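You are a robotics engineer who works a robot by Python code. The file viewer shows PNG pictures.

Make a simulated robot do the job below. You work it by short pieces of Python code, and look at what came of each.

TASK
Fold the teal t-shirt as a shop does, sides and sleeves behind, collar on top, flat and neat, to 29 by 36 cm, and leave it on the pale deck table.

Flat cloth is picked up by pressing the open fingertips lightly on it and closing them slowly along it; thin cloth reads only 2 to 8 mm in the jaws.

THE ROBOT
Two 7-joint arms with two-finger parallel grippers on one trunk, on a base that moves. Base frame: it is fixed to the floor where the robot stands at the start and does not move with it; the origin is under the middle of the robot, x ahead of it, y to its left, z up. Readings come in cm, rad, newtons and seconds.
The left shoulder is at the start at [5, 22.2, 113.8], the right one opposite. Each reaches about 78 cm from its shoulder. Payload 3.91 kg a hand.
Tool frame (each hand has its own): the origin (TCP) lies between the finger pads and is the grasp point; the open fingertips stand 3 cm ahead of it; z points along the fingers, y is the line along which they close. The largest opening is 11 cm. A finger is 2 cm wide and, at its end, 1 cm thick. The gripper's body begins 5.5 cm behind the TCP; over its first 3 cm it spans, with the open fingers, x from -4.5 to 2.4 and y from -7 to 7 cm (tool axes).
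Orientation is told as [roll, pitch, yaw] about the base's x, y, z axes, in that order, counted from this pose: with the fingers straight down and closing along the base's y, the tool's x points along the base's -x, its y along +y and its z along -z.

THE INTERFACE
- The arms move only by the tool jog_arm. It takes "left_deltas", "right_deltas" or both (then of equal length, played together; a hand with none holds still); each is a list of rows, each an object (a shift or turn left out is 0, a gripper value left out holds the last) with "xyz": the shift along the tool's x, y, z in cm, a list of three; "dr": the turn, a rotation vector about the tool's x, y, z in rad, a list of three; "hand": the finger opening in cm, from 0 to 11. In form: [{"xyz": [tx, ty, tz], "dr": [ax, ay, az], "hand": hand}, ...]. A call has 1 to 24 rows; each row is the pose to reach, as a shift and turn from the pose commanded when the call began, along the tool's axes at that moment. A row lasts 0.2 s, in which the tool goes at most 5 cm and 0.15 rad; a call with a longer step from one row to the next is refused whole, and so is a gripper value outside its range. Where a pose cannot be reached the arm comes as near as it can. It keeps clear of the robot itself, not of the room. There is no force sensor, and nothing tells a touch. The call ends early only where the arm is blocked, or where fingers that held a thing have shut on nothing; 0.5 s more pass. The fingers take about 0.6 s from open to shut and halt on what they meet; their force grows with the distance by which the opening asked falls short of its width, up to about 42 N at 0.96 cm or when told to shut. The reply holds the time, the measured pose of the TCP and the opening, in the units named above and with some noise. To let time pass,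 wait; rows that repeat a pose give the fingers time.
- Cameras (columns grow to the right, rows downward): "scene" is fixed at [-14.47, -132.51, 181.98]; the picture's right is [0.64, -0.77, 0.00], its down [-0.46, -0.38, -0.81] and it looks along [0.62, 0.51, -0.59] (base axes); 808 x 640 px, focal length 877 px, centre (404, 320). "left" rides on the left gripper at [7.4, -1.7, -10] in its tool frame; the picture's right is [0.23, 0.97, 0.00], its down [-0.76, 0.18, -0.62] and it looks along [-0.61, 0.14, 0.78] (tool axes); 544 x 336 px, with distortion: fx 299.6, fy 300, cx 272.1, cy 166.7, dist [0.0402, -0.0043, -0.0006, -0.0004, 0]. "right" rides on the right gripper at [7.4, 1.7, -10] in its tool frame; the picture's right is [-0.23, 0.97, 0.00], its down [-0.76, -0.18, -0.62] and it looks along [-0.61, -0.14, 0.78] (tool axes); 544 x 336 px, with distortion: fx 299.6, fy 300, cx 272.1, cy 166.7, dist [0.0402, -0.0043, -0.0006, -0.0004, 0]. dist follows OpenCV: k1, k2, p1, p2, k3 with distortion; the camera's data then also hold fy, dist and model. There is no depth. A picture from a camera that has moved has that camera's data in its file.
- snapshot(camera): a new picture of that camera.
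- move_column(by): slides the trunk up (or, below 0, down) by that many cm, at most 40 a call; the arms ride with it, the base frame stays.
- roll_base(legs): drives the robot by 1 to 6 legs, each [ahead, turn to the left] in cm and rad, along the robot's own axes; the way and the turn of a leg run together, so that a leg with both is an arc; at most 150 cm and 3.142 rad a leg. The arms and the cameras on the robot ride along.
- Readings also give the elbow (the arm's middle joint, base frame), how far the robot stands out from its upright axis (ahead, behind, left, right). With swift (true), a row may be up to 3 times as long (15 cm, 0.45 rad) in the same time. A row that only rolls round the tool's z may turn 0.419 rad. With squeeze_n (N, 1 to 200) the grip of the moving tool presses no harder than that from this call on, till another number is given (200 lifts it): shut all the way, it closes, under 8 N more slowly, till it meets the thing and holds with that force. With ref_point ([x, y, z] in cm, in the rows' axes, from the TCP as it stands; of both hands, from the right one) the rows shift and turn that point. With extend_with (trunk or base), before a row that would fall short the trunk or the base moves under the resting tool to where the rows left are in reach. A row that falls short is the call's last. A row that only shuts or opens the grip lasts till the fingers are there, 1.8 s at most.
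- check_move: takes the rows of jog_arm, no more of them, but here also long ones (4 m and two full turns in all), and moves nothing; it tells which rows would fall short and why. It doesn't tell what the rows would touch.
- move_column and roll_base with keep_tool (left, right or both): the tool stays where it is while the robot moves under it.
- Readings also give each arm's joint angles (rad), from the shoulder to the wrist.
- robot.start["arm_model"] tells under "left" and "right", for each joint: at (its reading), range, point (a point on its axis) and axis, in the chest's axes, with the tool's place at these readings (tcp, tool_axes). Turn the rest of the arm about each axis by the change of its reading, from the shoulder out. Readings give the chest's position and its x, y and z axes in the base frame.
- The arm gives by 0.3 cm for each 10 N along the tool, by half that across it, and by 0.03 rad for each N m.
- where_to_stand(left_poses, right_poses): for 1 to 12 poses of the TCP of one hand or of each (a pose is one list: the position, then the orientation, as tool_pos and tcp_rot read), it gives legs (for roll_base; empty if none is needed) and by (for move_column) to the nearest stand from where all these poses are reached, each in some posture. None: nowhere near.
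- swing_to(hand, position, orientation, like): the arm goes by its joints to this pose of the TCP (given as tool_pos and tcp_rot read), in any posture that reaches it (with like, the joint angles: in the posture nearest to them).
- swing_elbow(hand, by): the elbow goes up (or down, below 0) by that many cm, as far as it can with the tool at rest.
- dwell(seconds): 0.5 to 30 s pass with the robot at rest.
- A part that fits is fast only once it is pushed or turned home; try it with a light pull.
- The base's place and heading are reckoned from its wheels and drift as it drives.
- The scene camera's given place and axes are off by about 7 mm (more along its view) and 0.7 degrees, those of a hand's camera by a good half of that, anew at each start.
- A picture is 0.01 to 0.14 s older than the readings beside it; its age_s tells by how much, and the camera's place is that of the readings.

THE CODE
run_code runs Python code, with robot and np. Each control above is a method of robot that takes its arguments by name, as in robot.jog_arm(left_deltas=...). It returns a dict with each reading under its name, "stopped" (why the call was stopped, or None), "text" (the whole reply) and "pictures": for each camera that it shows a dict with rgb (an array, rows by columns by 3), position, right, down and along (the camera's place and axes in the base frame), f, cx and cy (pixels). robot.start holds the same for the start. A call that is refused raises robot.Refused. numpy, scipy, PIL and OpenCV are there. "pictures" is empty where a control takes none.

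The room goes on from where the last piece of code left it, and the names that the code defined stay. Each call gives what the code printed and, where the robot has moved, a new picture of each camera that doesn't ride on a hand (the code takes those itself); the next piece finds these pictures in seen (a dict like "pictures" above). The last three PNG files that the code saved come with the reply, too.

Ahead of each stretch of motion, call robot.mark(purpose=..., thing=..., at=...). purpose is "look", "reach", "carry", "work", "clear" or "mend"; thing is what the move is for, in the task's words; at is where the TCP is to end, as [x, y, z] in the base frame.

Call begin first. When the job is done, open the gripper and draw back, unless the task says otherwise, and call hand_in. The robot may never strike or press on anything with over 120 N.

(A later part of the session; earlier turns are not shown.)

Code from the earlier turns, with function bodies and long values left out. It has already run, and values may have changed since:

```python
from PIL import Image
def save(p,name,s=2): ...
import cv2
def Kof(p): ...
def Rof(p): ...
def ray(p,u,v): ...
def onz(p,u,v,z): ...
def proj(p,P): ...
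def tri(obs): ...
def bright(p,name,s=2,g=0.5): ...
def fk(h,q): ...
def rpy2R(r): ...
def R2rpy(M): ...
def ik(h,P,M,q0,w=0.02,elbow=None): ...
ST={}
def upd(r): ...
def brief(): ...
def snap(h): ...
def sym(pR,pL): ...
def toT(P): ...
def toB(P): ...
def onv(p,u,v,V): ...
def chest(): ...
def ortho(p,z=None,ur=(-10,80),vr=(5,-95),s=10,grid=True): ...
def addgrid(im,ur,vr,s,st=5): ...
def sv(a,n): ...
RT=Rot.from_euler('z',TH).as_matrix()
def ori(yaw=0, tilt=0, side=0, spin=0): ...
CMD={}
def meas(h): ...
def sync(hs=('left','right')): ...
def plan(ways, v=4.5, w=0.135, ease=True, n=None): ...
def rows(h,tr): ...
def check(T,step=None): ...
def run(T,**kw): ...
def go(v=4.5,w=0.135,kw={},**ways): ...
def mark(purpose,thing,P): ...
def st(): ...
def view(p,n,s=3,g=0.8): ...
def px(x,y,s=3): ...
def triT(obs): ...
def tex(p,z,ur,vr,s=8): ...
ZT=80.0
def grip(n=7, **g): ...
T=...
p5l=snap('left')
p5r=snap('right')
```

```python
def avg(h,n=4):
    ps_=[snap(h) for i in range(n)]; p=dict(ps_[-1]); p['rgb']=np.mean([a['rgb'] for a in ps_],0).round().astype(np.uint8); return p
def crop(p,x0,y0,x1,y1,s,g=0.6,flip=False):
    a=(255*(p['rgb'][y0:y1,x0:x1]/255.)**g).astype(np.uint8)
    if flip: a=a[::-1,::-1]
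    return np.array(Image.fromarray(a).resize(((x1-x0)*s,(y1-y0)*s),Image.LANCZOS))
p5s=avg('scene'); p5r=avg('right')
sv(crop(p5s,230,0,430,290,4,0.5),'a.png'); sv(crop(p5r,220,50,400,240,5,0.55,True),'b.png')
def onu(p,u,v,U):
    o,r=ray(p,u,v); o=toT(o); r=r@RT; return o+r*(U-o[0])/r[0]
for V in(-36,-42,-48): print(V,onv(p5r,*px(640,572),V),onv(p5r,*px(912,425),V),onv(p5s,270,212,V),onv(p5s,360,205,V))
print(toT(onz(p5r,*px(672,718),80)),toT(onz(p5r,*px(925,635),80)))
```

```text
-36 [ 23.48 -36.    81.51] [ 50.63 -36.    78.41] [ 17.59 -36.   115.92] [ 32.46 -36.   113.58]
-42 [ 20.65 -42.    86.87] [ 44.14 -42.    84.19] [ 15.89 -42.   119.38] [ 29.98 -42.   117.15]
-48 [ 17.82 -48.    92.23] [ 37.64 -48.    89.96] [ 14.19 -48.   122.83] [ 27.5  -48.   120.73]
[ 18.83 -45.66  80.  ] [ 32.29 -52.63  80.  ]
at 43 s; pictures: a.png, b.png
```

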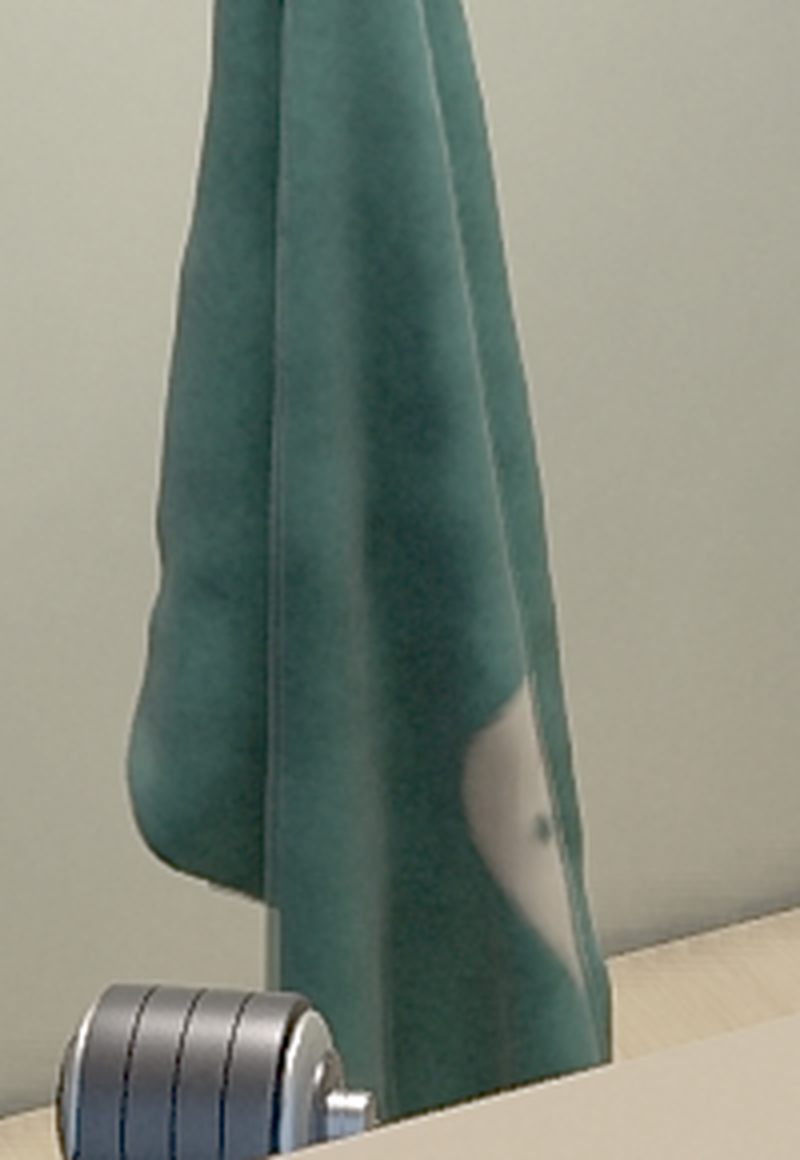

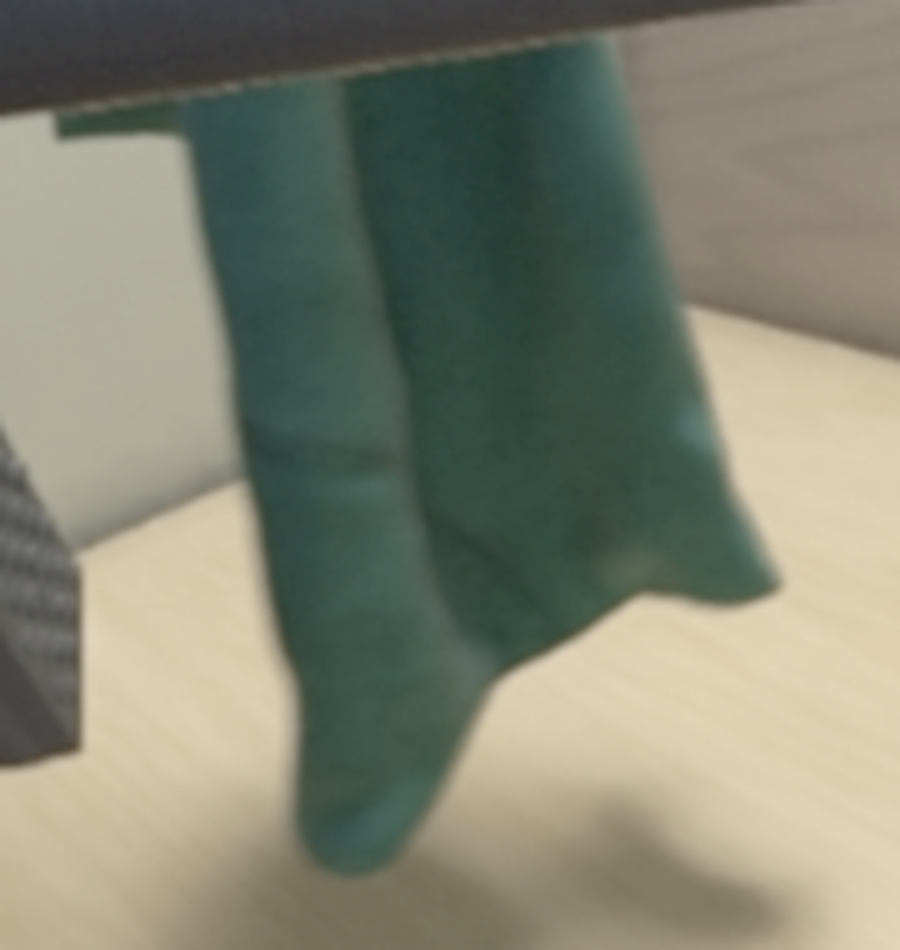

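```python
T=plan(dict(left=[([27,-33,159],ori(0.65,1.7),0)],right=[([10,-66,116],ori(0.9,1.05),None)]),v=3,w=0.1)
print(len(T['left']),check(T))
for h in T:
    cp,cR=chest(); P,M,_=T[h][-1]
    q,e,el=ik(h,cR.T@(toB(P)-cp),cR.T@RT@M,np.array(ST[h+'_joint angles'])); print(q,e,toT(cp+cR@el))
```

```text
13 every row is in reach
[ 2.61  0.02 -1.76  0.78  0.82 -1.49  0.98] 2.838770135729588e-05 [ -3.06 -26.97 139.17]
[ 0.71  1.94 -0.24  2.49  2.29 -0.6  -0.17] 0.45823976643108655 [-20.84 -98.68 122.78]
at 43 s; pictures: scene
```

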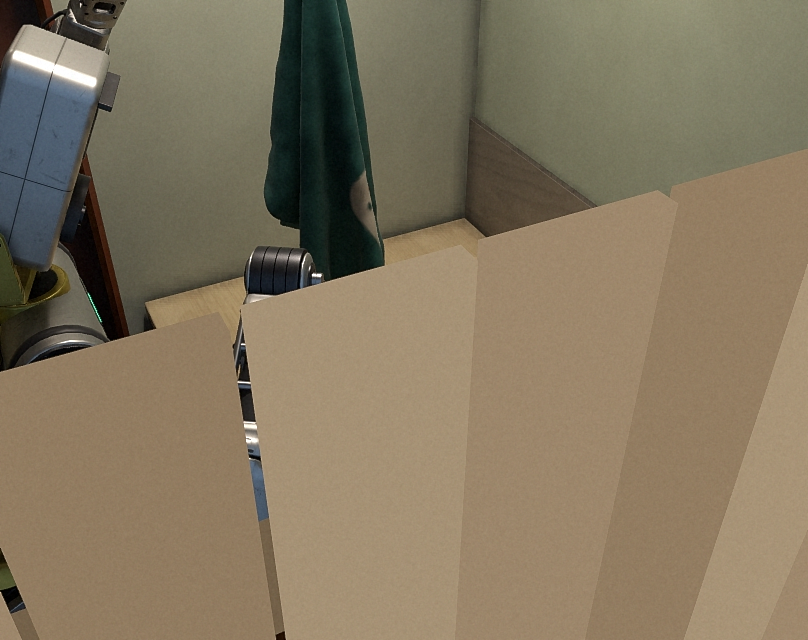

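```python
T=plan(dict(left=[([27,-33,159],ori(0.65,1.7),0)],right=[([14,-66,115],ori(0.95,1.0),None)]),v=3,w=0.1)
mark('reach','second corner of the teal t-shirt',[14,-66,115]); run(T); st()
p6s=avg('scene',3); p6r=avg('right',3); p6l=snap('left')
sv(crop(p6s,200,0,460,300,4,0.5),'a.png'); view(p6r,'r.png',3,0.55); view(p6l,'l.png',2,0.6)
```

```text
left [ 26.97 -33.04 159.01] d [-0.03 -0.04  0.01] z [0.79 0.6  0.13] w 0.63 el [ -2.71 -26.91 139.  ] q [ 2.59  0.02 -1.71  0.78  0.78 -1.5   0.97]
right [ 14.03 -65.99 114.99] d [ 0.03  0.01 -0.01] z [ 0.49  0.68 -0.54] w 11.0 el [-12.33 -99.97 115.3 ] q [ 1.95  1.52 -1.45  2.37  1.96 -0.9   0.01]
chest [-22.71 -48.54 113.74] 0.038 t 46.2
at 48 s; pictures: scene, a.png, r.png, l.png
```

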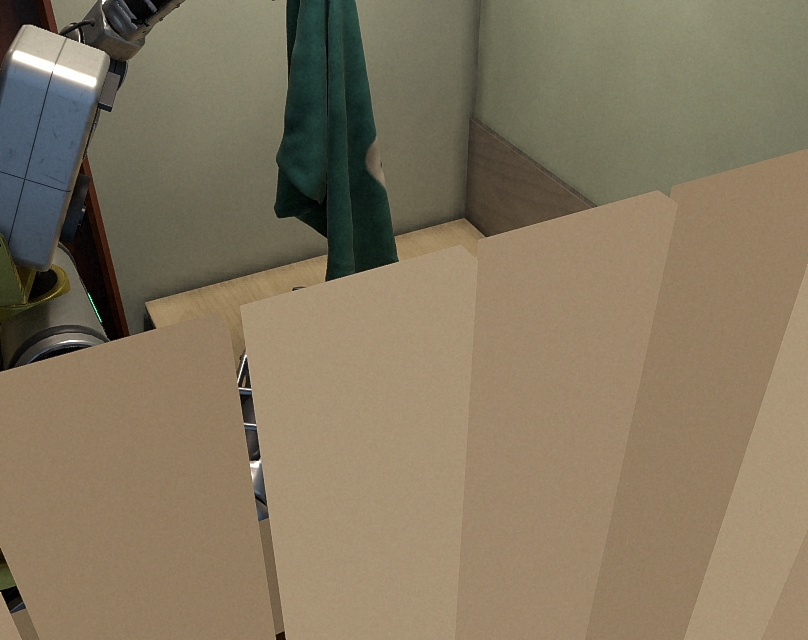

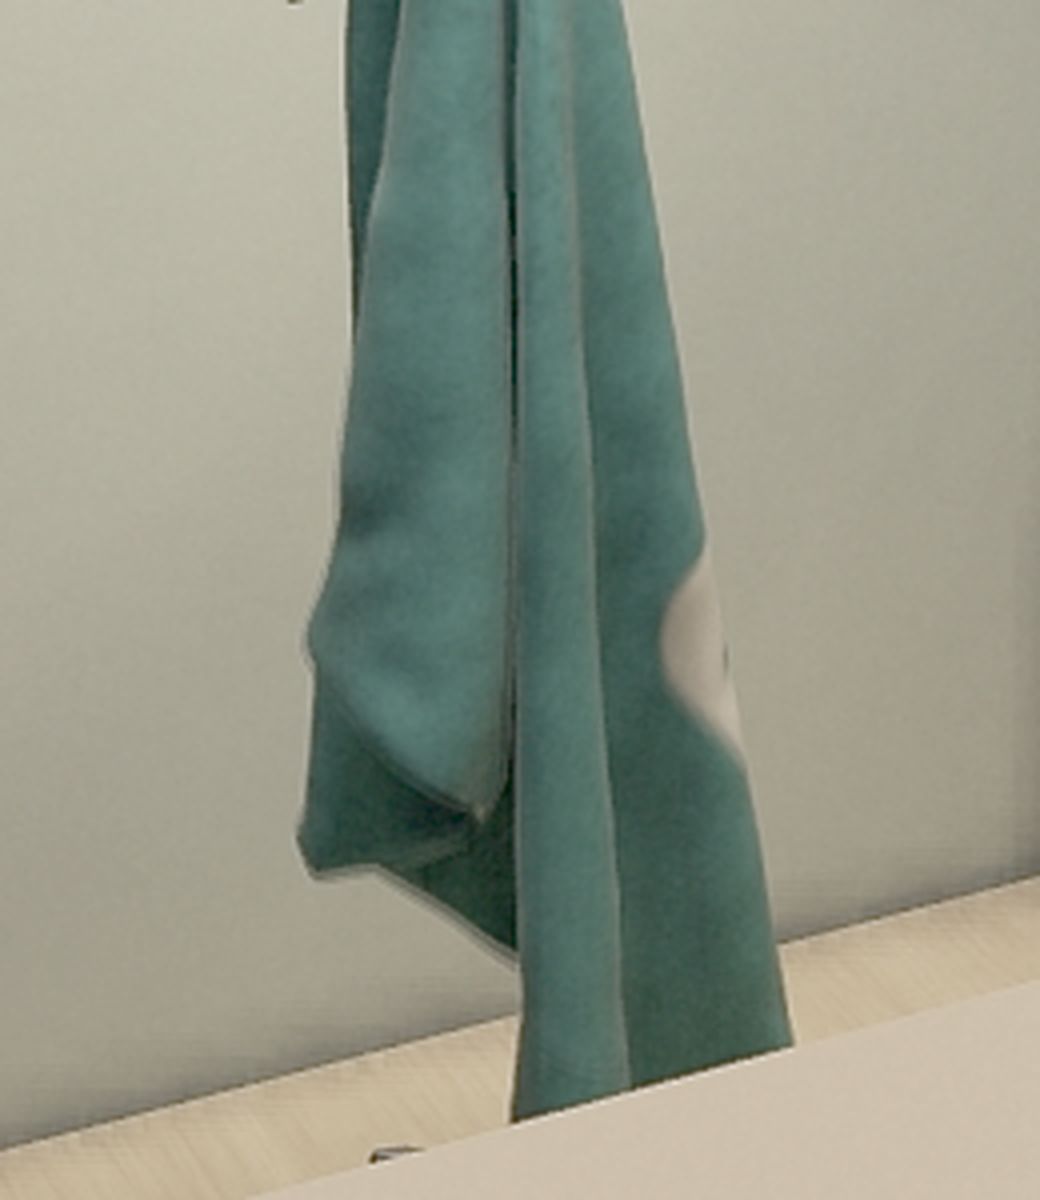

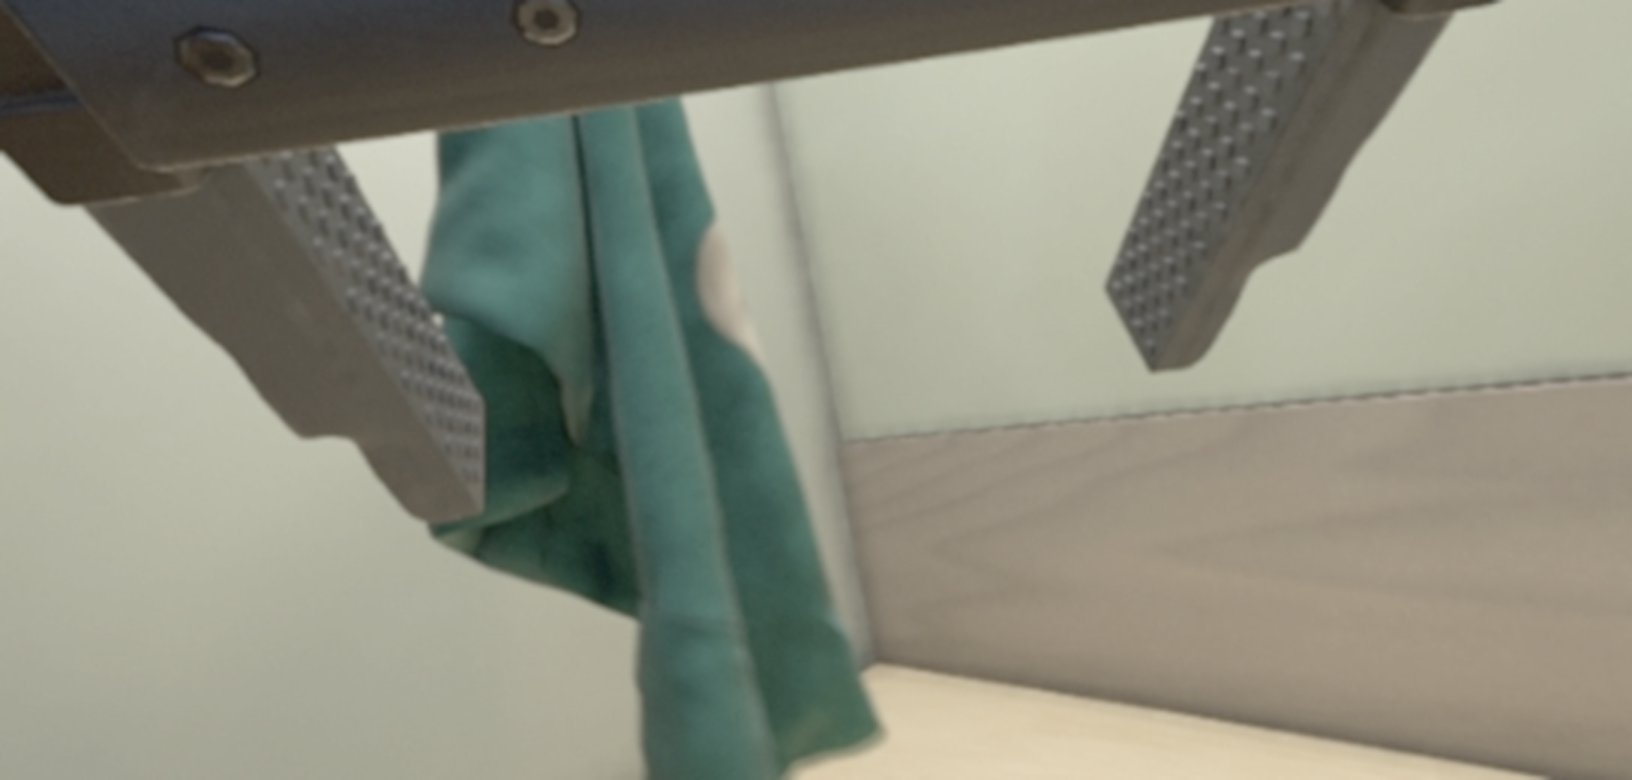

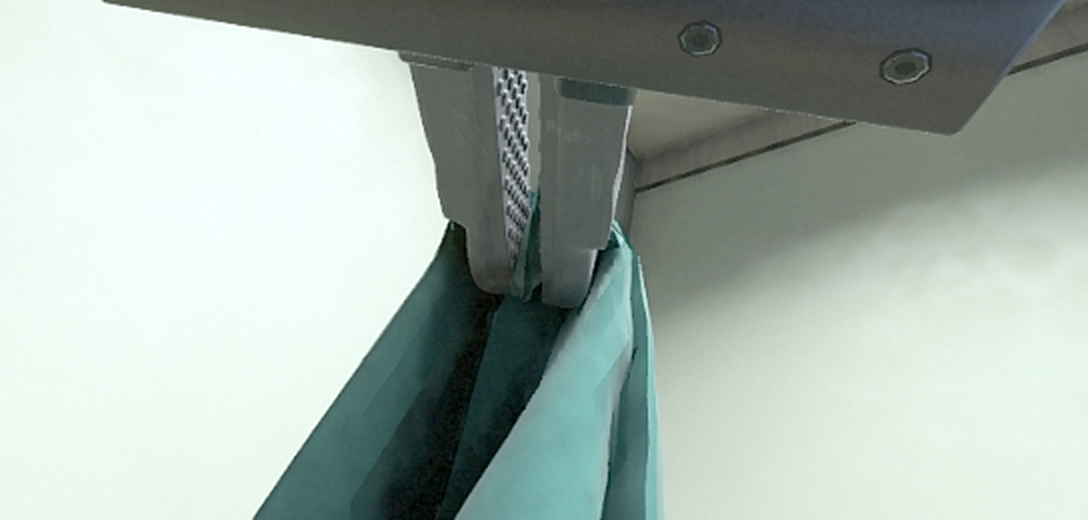

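```python
for n,a,b in(('tip',(320,205),(580,445)),('elbow',(277.5,160),(422,290)),('corner',(279,219),(432,537)),('junction',(329,240),(640,617)),('printtop',(376,137),(714,218)),('printbot',(386,192),(762,362))):
    print(n,triT([(p6s,*a),(p6r,*px(*b))]))
def level(p,ctr,s=12,W=50,zr=(80,165),g=0.55):
    # upright view on the vertical plane through ctr that faces the camera
    o=toT(p['position']); d=np.array([ctr[0]-o[0],ctr[1]-o[1],0]); d/=np.linalg.norm(d); rt=np.array([d[1],-d[0],0])
    A,Z=np.meshgrid(np.arange(-W/2,W/2,1/s),np.arange(zr[1],zr[0],-1/s))
    P=np.array([ctr[0],ctr[1],0])+A.reshape(-1,1)*rt+Z.reshape(-1,1)*np.array([0,0,1.])
    uv=proj(p,toB(P)).astype(np.float32).reshape(A.shape+(2,))
    im=cv2.remap((255*(p['rgb']/255.)**g).astype(np.uint8),uv[...,0],uv[...,1],cv2.INTER_CUBIC)
    for z in range(zr[0],zr[1],5): cv2.putText(im,'-%d'%z,(0,int((zr[1]-z)*s)+4),0,0.4,(255,0,0),1)
    return im
sv(np.concatenate([level(p,c,W=36) for p,c in((p5s,(23,-41)),(p5r,(23,-41)),(p6s,(28,-32)),(p6r,(28,-32)))],1),'a.png')
```

```text
tip (array([ 27.83, -31.21, 112.17]), [0.43, 0.43])
elbow (array([ 21.67, -30.09, 121.13]), [0.35, 0.35])
corner (array([ 21.63, -27.15, 109.13]), [0.13, 0.13])
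junction (array([ 31.02, -27.44, 102.23]), [1.11, 1.11])
printtop (array([ 36.92, -34.  , 123.34]), [0.55, 0.55])
printbot (array([ 37.37, -35.78, 114.55]), [0.23, 0.23])
at 48 s; pictures: a.png
```

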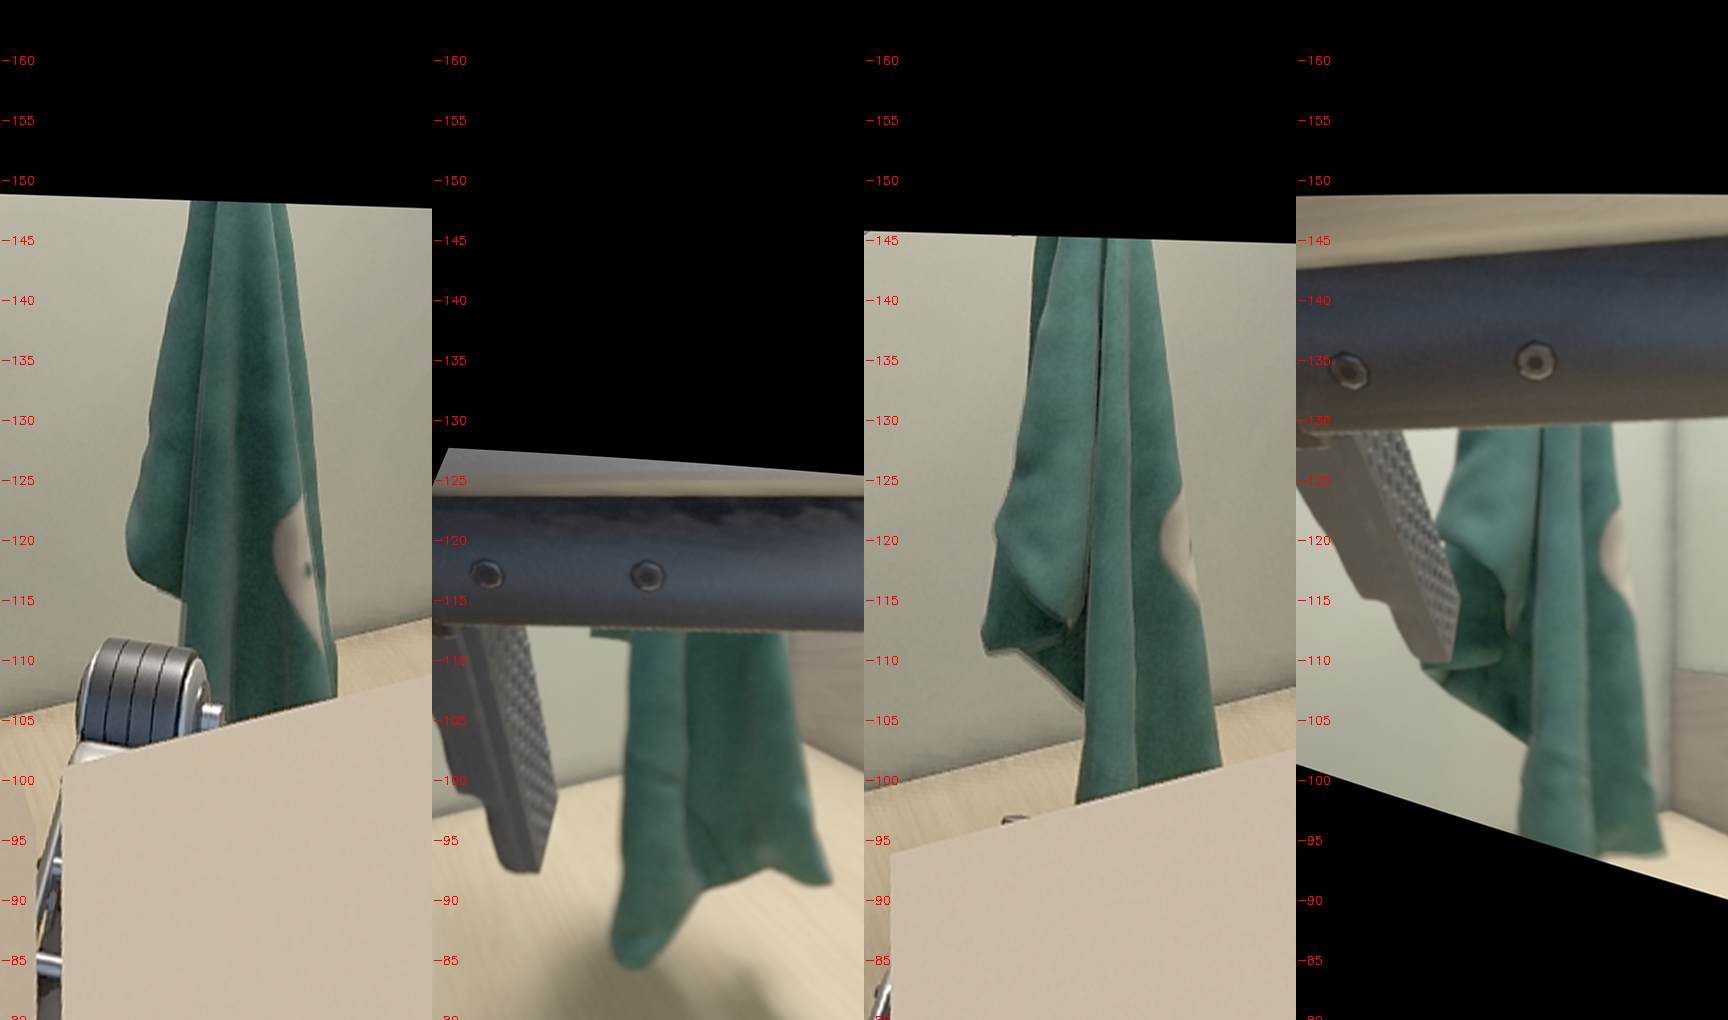

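```python
T=plan(dict(right=[([13,-42,113],ori(0.8,1.05),8)]),v=3.5,w=0.1)
print(check(T))
mark('reach','second corner of the teal t-shirt',[13,-42,113]); run(T); st()
p7r=avg('right',2); p7s=snap('scene'); p7l=snap('left')
view(p7r,'r.png',3,0.55); view(p7l,'l.png',2,0.6)
```

```text
every row is in reach
left [ 26.99 -33.07 159.  ] d [-0.01 -0.07 -0.  ] z [0.79 0.6  0.13] w 0.63 el [ -2.75 -26.82 139.  ] q [ 2.59  0.02 -1.71  0.78  0.78 -1.5   0.97]
right [ 13.   -41.97 113.02] d [-0.    0.03  0.02] z [ 0.6   0.62 -0.5 ] w 8.17 el [  8.88 -81.66 124.2 ] q [ 1.96  0.49 -1.53  2.35  0.94 -1.11  1.39]
chest [-22.69 -48.54 113.77] 0.038 t 53.3
at 53 s; pictures: scene, r.png, l.png
```

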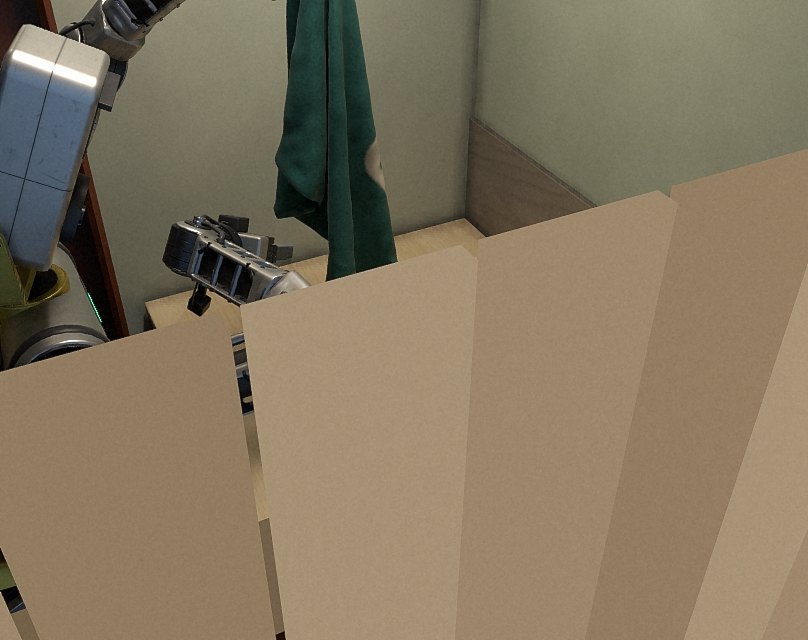

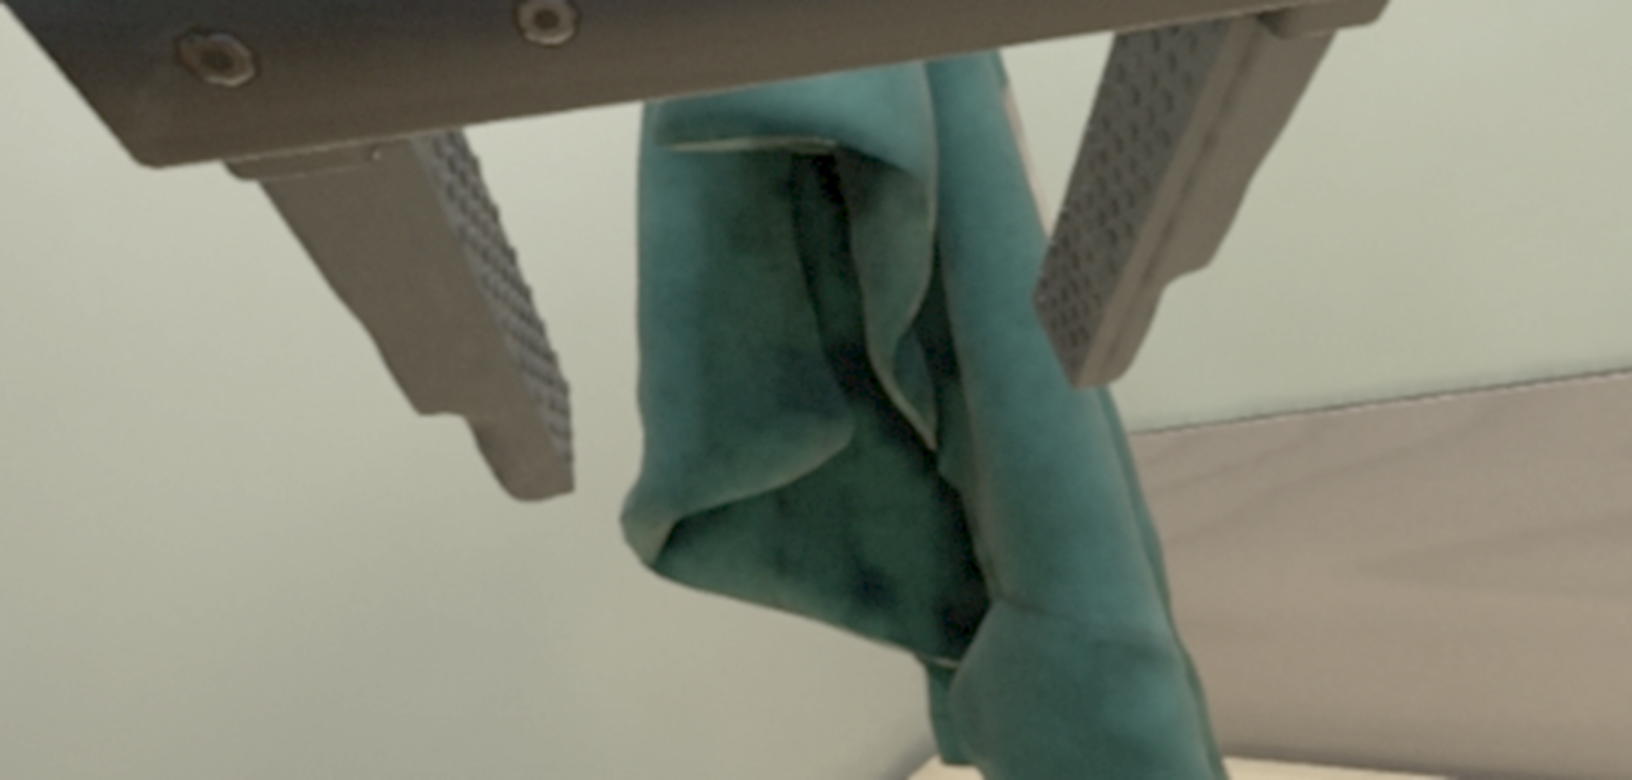

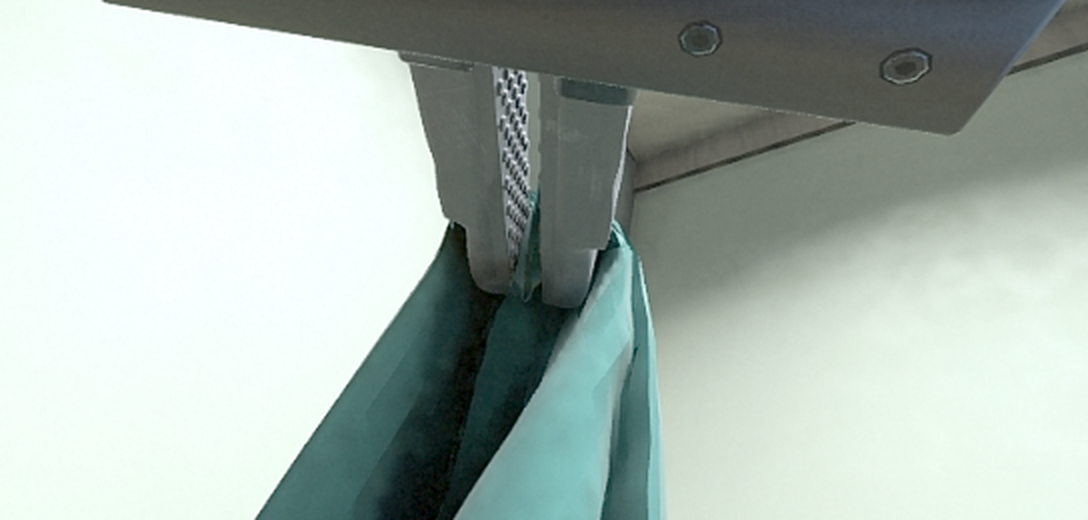

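```python
for n,a,b in(('B',(566,488),(850,436)),('tip',(580,445),(935,450)),('fold',(432,537),(650,566)),('armpit',(645,615),(992,598)),('cuff',(545,350),(868,345))):
    print(n,triT([(p6r,*px(*a)),(p7r,*px(*b))]))
print('cam',toT(p7r['position']),toT(p6r['position']))
p7r=avg('right',6)
sv(crop(p7r,195,20,350,250,5,0.45,True),'a.png')
p7s=avg('scene',6); sv(crop(p7s,255,100,385,270,7,0.45),'b.png')
```

```text
B (array([ 27.19, -31.11, 110.21]), [0.13, 0.13])
tip (array([ 26.27, -34.88, 110.9 ]), [1.33, 1.33])
fold (array([ 21.95, -26.41, 108.39]), [0.65, 0.65])
armpit (array([ 28.73, -34.16, 104.  ]), [0.59, 0.59])
cuff (array([ 26.15, -33.4 , 115.06]), [2.01, 2.01])
cam [  3.14 -49.59 111.59] [  5.38 -75.   114.18]
at 53 s; pictures: a.png, b.png
```

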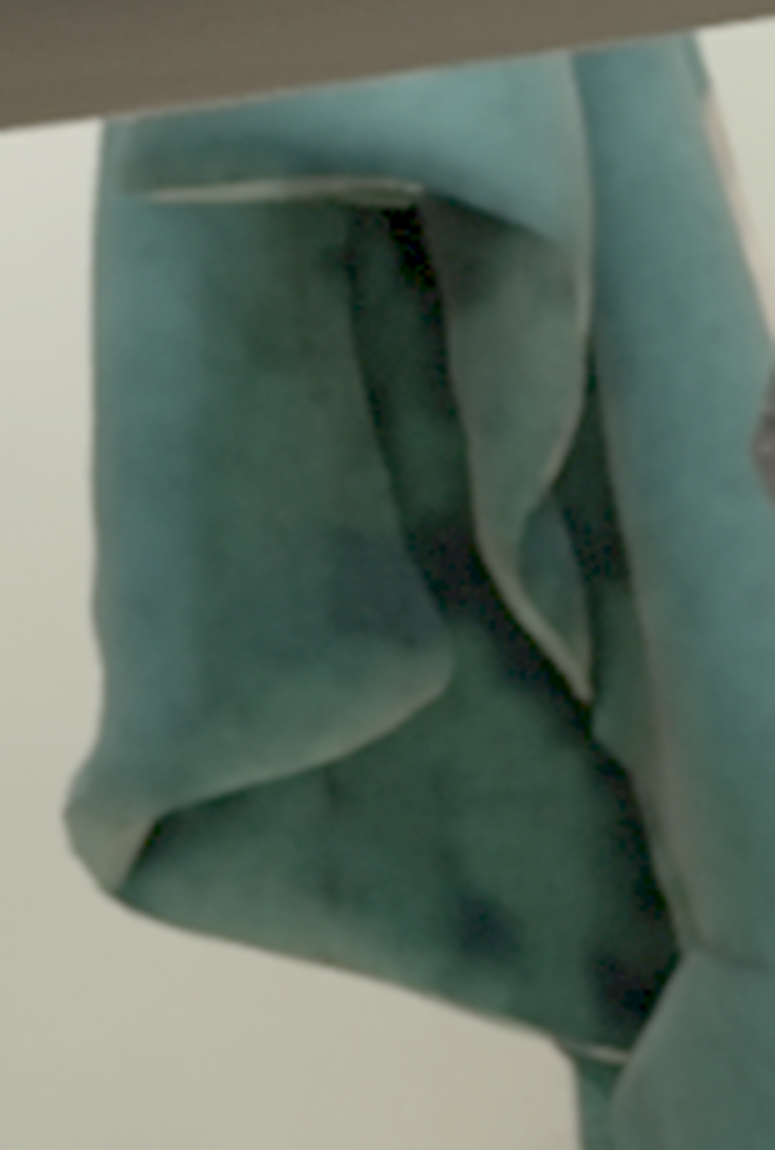

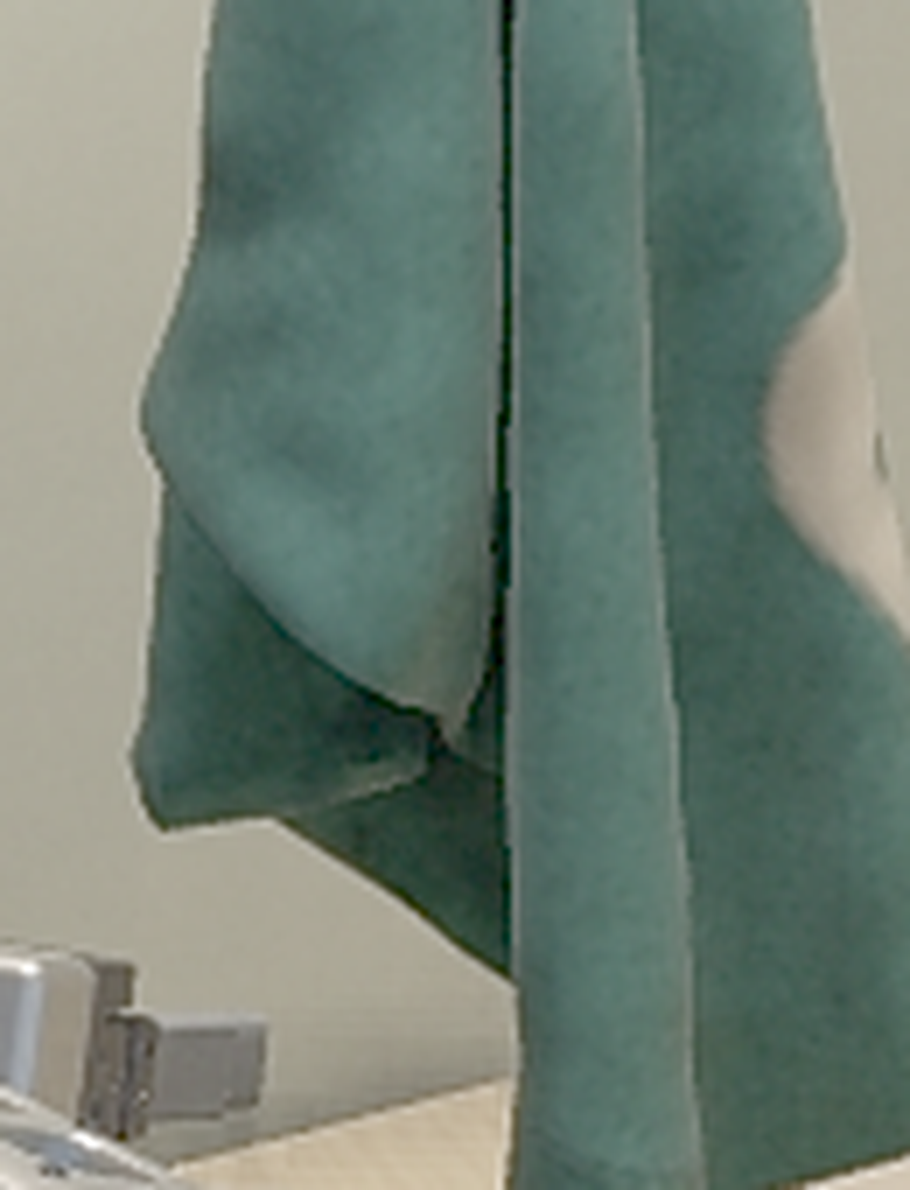

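```python
pts={'ridge0':(665,148),'ridge1':(835,147),'bend':(868,345),'tip':(935,450),'B':(850,436),'fold':(650,566),'open':(918,305)}
cols=[(255,0,0),(255,255,0),(0,255,0),(255,0,255),(0,128,255),(255,128,0),(255,255,255)]
A=crop(p6r,320,50,420,190,8,0.5,True).copy(); B=crop(p7s,255,120,365,260,8,0.5).copy()
for (n,a),c in zip(pts.items(),cols):
    o,r=ray(p7r,*px(*a))
    for t in range(22,38,2):
        X=o+r*t; x,y=proj(p6r,X)[0]; q=(int((419.5-x)*8),int((189.5-y)*8)); cv2.circle(A,q,2,c,-1); cv2.putText(A,str(t),(q[0]-6,q[1]-4),0,0.3,c,1)
        x,y=proj(p7s,X)[0]; q=(int((x+.5-255)*8),int((y+.5-120)*8)); cv2.circle(B,q,2,c,-1); cv2.putText(B,str(t),(q[0]-6,q[1]-4),0,0.3,c,1)
    print(n,[toT(o+r*t) for t in(24,28,32)])
sv(np.concatenate([A,B],1),'a.png')
```

```text
ridge0 [array([ 19.14, -33.24, 118.83]), array([ 21.81, -30.51, 120.04]), array([ 24.47, -27.79, 121.25])]
ridge1 [array([ 22.13, -36.43, 118.06]), array([ 25.3 , -34.24, 119.14]), array([ 28.47, -32.04, 120.22])]
bend [array([ 22.7 , -35.75, 112.83]), array([ 25.96, -33.44, 113.04]), array([ 29.22, -31.13, 113.24])]
tip [array([ 23.31, -36.71, 109.82]), array([ 26.67, -34.56, 109.53]), array([ 30.03, -32.41, 109.23])]
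B [array([ 22.14, -34.97, 110.6 ]), array([ 25.31, -32.53, 110.43]), array([ 28.48, -30.1 , 110.27])]
fold [array([ 18.11, -31.09, 108.51]), array([ 20.61, -28.  , 108.  ]), array([ 23.1 , -24.92, 107.49])]
open [array([ 23.5 , -37.04, 113.59]), array([ 26.89, -34.95, 113.92]), array([ 30.28, -32.86, 114.26])]
at 53 s; pictures: a.png
```

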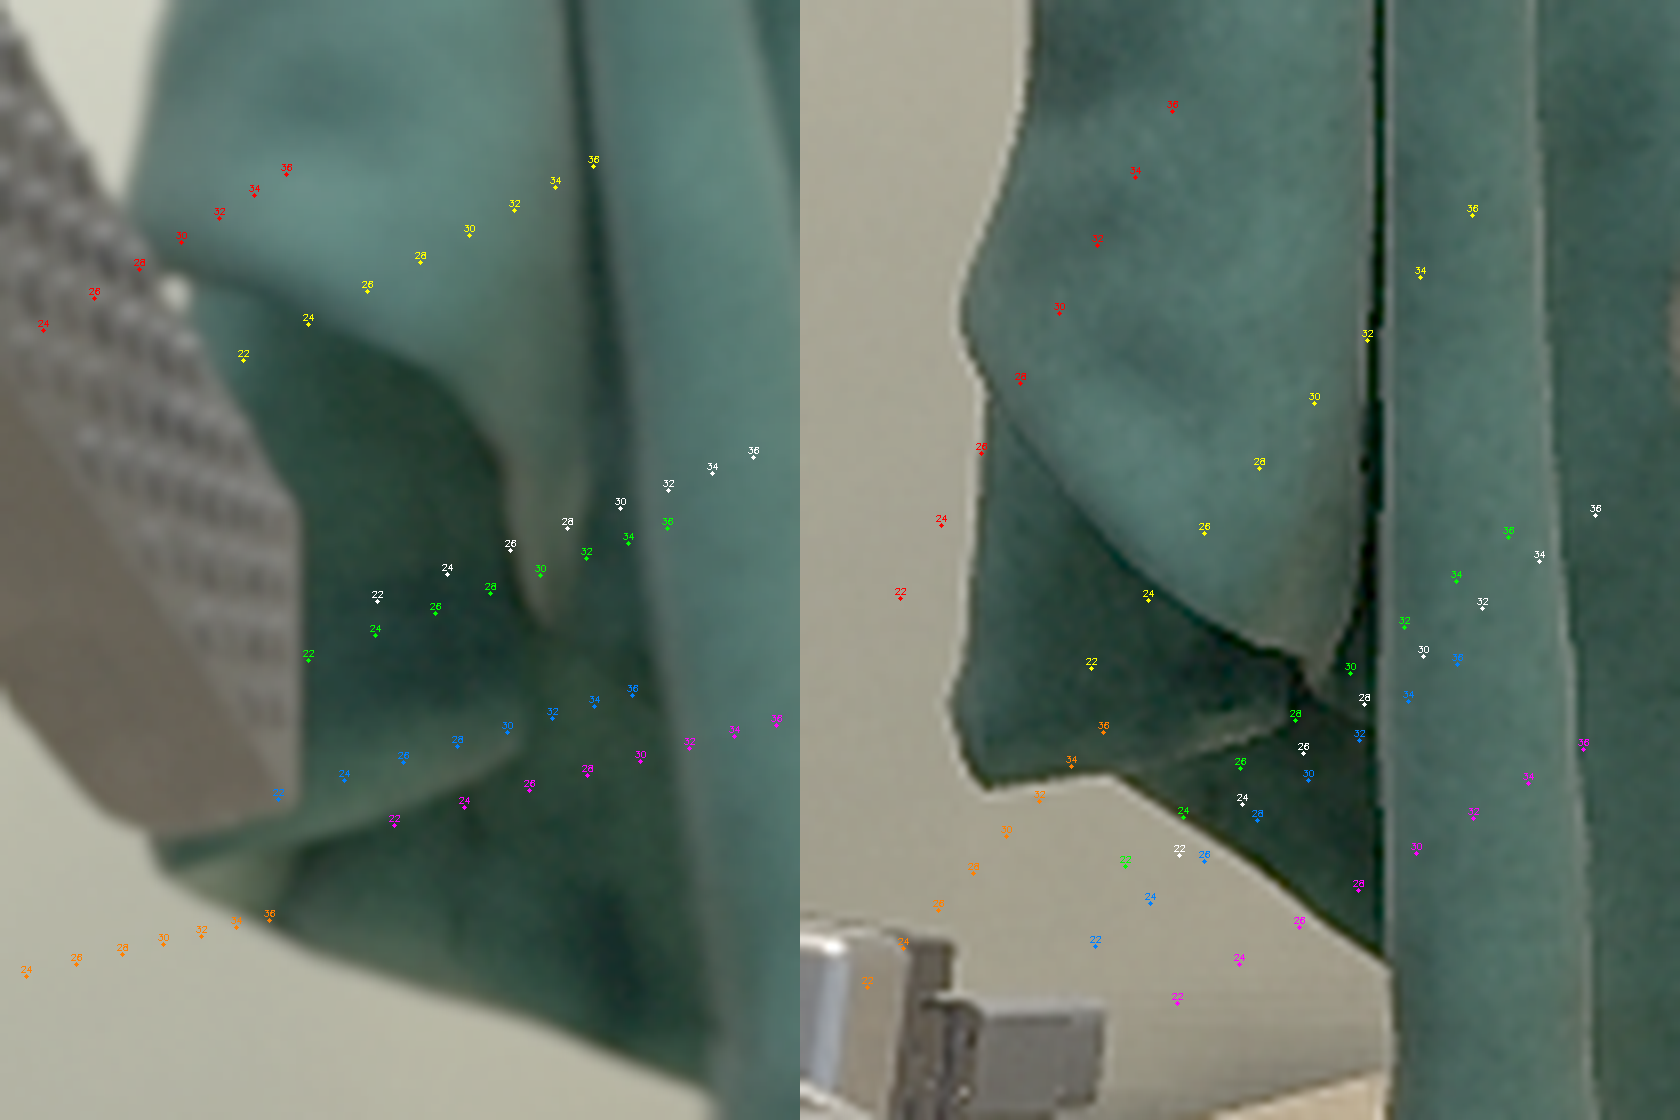

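```python
for S in ([14,-52,155],[16,-50,155],[18,-48,155]):
  T=plan(dict(left=[([26,-35,159],ori(0.6,1.7),0),(S,ori(0.45,1.6),0),([24,-43,128],ori(0.55,1.25),0),([38,-29,104],ori(0.6,1.0),0),([48,-19,94],ori(0.5,1.0),0)],
             right=[([8,-62,113],ori(0.8,0.7),9),([6,-76,111],ori(0.7,0.3),11),([6,-76,111],ori(0.65,0.2),11),([6,-74,111],ori(0.55,0.1),11),([5,-68,111],ori(0.4,0.0),11)]),v=4,w=0.12)
  print(len(T['left']),check(T))
```

```text
37 left hand would fall short: row 8, 9, 10, 11, 12, 13, 14 (row 8: the arm would meet the robot's body; short by 4.8 cm and 0.035 rad; another posture of the arm reaches the last pose; with extend_with the robot looks for a place from which the rows are in reach)
right hand would fall short: row 3, 4, 5, 6 (row 3: joint 4 at its end (1 is at the shoulder); short by 2.4 cm and 0.035 rad; another posture of the arm reaches the last pose; with extend_with the robot looks for a place from which the rows are in reach)
34 left hand would fall short: row 8, 9, 10, 11, 12, 13 (row 8: the arm would meet the robot's body; short by 2.8 cm and 0.035 rad; another posture of the arm reaches the last pose; with extend_with the robot looks for a place from which the rows are in reach)
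right hand would fall short: row 3, 4, 5 (row 3: joint 4 at its end (1 is at the shoulder); short by 2.4 cm and 0.035 rad; another posture of the arm reaches the last pose; with extend_with the robot looks for a place from which the rows are in reach)
34 right hand would fall short: row 3, 4, 5 (row 3: joint 4 at its end (1 is at the shoulder); short by 1.3 cm and 0.017 rad; another posture of the arm reaches the last pose; with extend_with the robot looks for a place from which the rows are in reach)
at 53 s; pictures: scene
```

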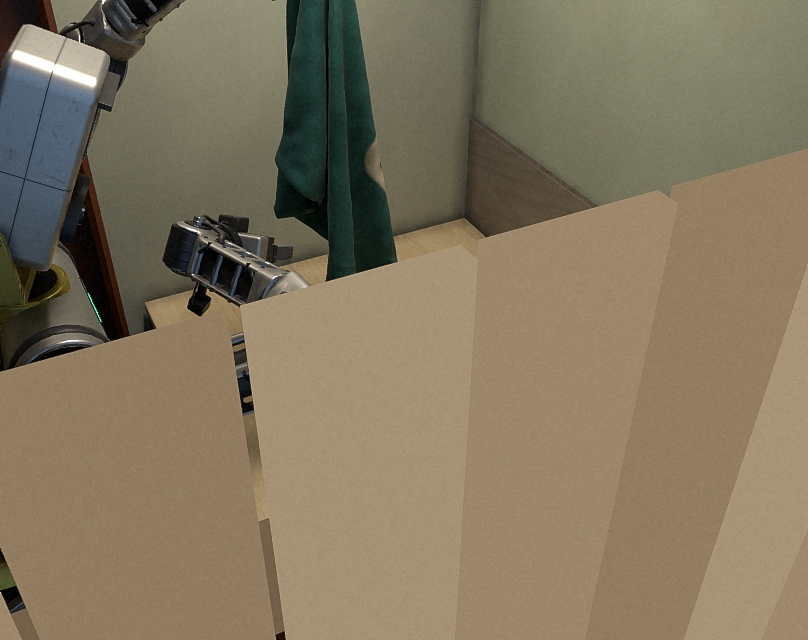

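```python
T=plan(dict(left=[([25,-36,159],ori(0.6,1.7),0),([18,-48,155],ori(0.5,1.6),0),([28,-39,142],ori(0.55,1.45),0),([40,-28,122],ori(0.55,1.25),0),([50,-19,104],ori(0.5,1.1),0)],
             right=[([11,-58,111],ori(0.75,0.7),9),([8,-72,110],ori(0.7,0.25),11),([8,-72,110],ori(0.65,0.2),11),([8,-69,110],ori(0.6,0.1),11),([8,-64,110],ori(0.55,0.0),11)]),v=[4.5,4,4,4.5,4.5],w=0.12)
c=check(T); print(len(T['left']),c)
if c.startswith('every'):
    mark('work','teal t-shirt',[50,-19,104]); run(T); st()
    p8r=avg('right',2); p8l=snap('left'); view(p8r,'r.png',3,0.6); view(p8l,'l.png',2,0.6)
```

```text
26 every row is in reach
left [ 50.06 -19.06 104.  ] d [ 0.06 -0.06 -0.  ] z [ 0.78  0.43 -0.45] w 0.45 el [  9.   -15.05 113.5 ] q [ 1.56  0.41 -1.6   0.95  0.54 -1.06  1.32]
right [  7.97 -64.04 110.01] d [-0.03 -0.04  0.01] z [ 0.01  0.   -1.  ] w 10.96 el [  1.28 -91.75 124.4 ] q [ 2.13  0.89 -1.58  2.22  2.1  -1.7   0.84]
chest [-22.71 -48.55 113.76] 0.038 t 60.7
at 62 s; pictures: scene, r.png, l.png
```

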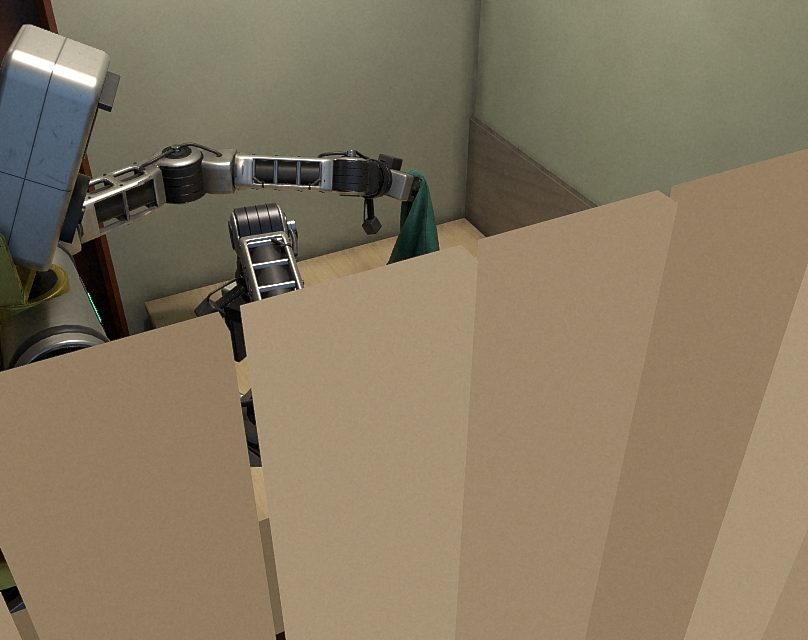

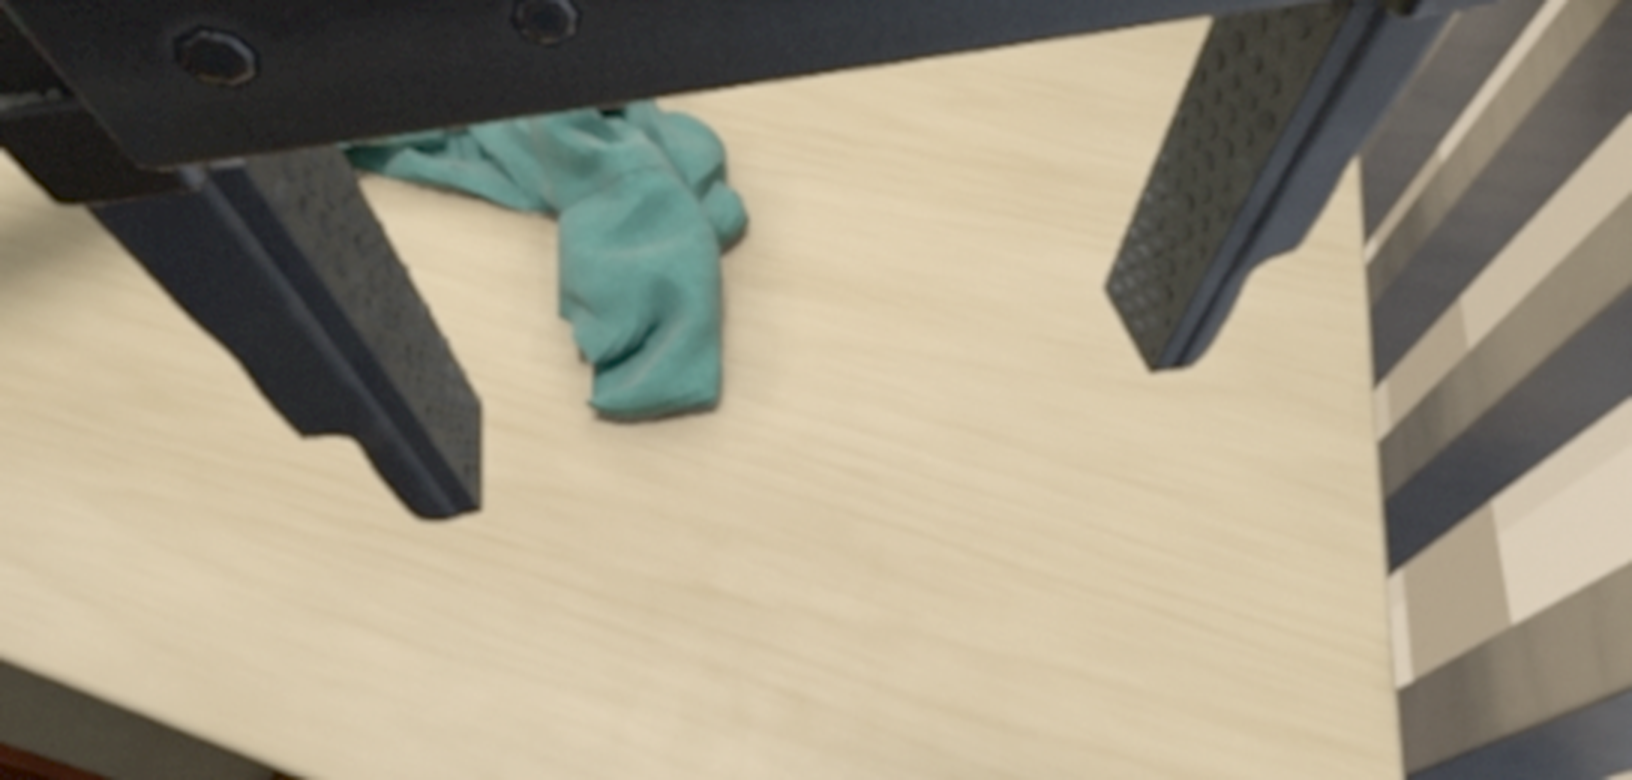

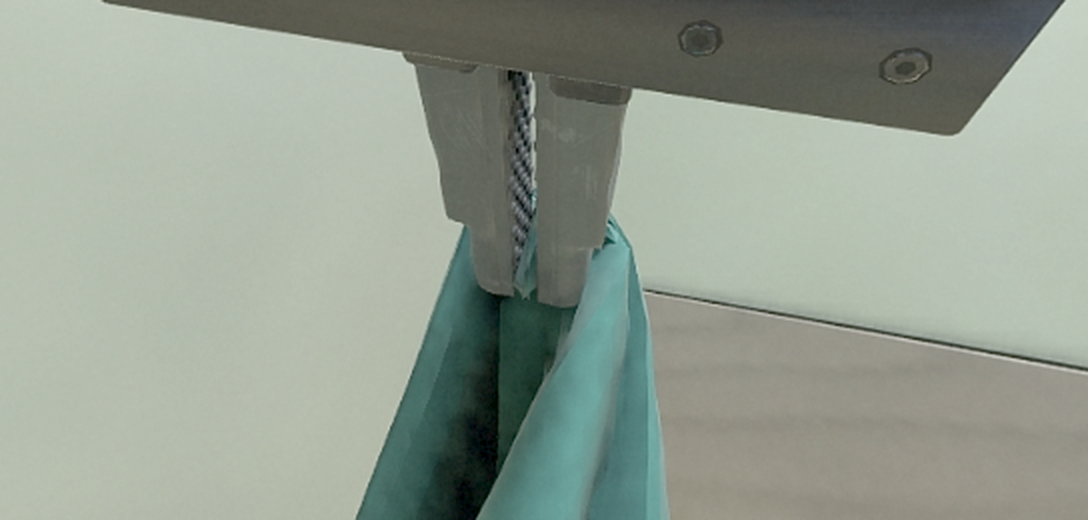

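```python
T=plan(dict(right=[([20,-53,110],ori(0.65,0.05),None)]),v=4)
c=check(T); print(c)
mark('reach','shoulder of the teal t-shirt',[20,-53,110]); run(T); st()
p9r=avg('right',4); view(p9r,'r.png',3,0.6)
def gam(im,g=0.65): return (255*(im/255.)**g).astype(np.uint8)
sv(gam(np.concatenate([ortho(p,ZT+1.5,(10,60),(-15,-60),18) for p in (p8r,p9r)],1)),'a.png')
```

```text
every row is in reach
left [ 50.04 -19.06 104.02] d [ 0.04 -0.06  0.02] z [ 0.78  0.43 -0.45] w 0.45 el [  9.   -15.05 113.5 ] q [ 1.56  0.41 -1.6   0.95  0.54 -1.06  1.32]
right [ 20.   -53.02 110.  ] d [ 0.   -0.02 -0.  ] z [ 0.04  0.03 -1.  ] w 10.96 el [  8.97 -80.2  125.3 ] q [ 2.    0.44 -1.62  1.65  1.94 -1.64  0.62]
chest [-22.7  -48.55 113.81] 0.038 t 63.4
at 63 s; pictures: scene, r.png, a.png
```

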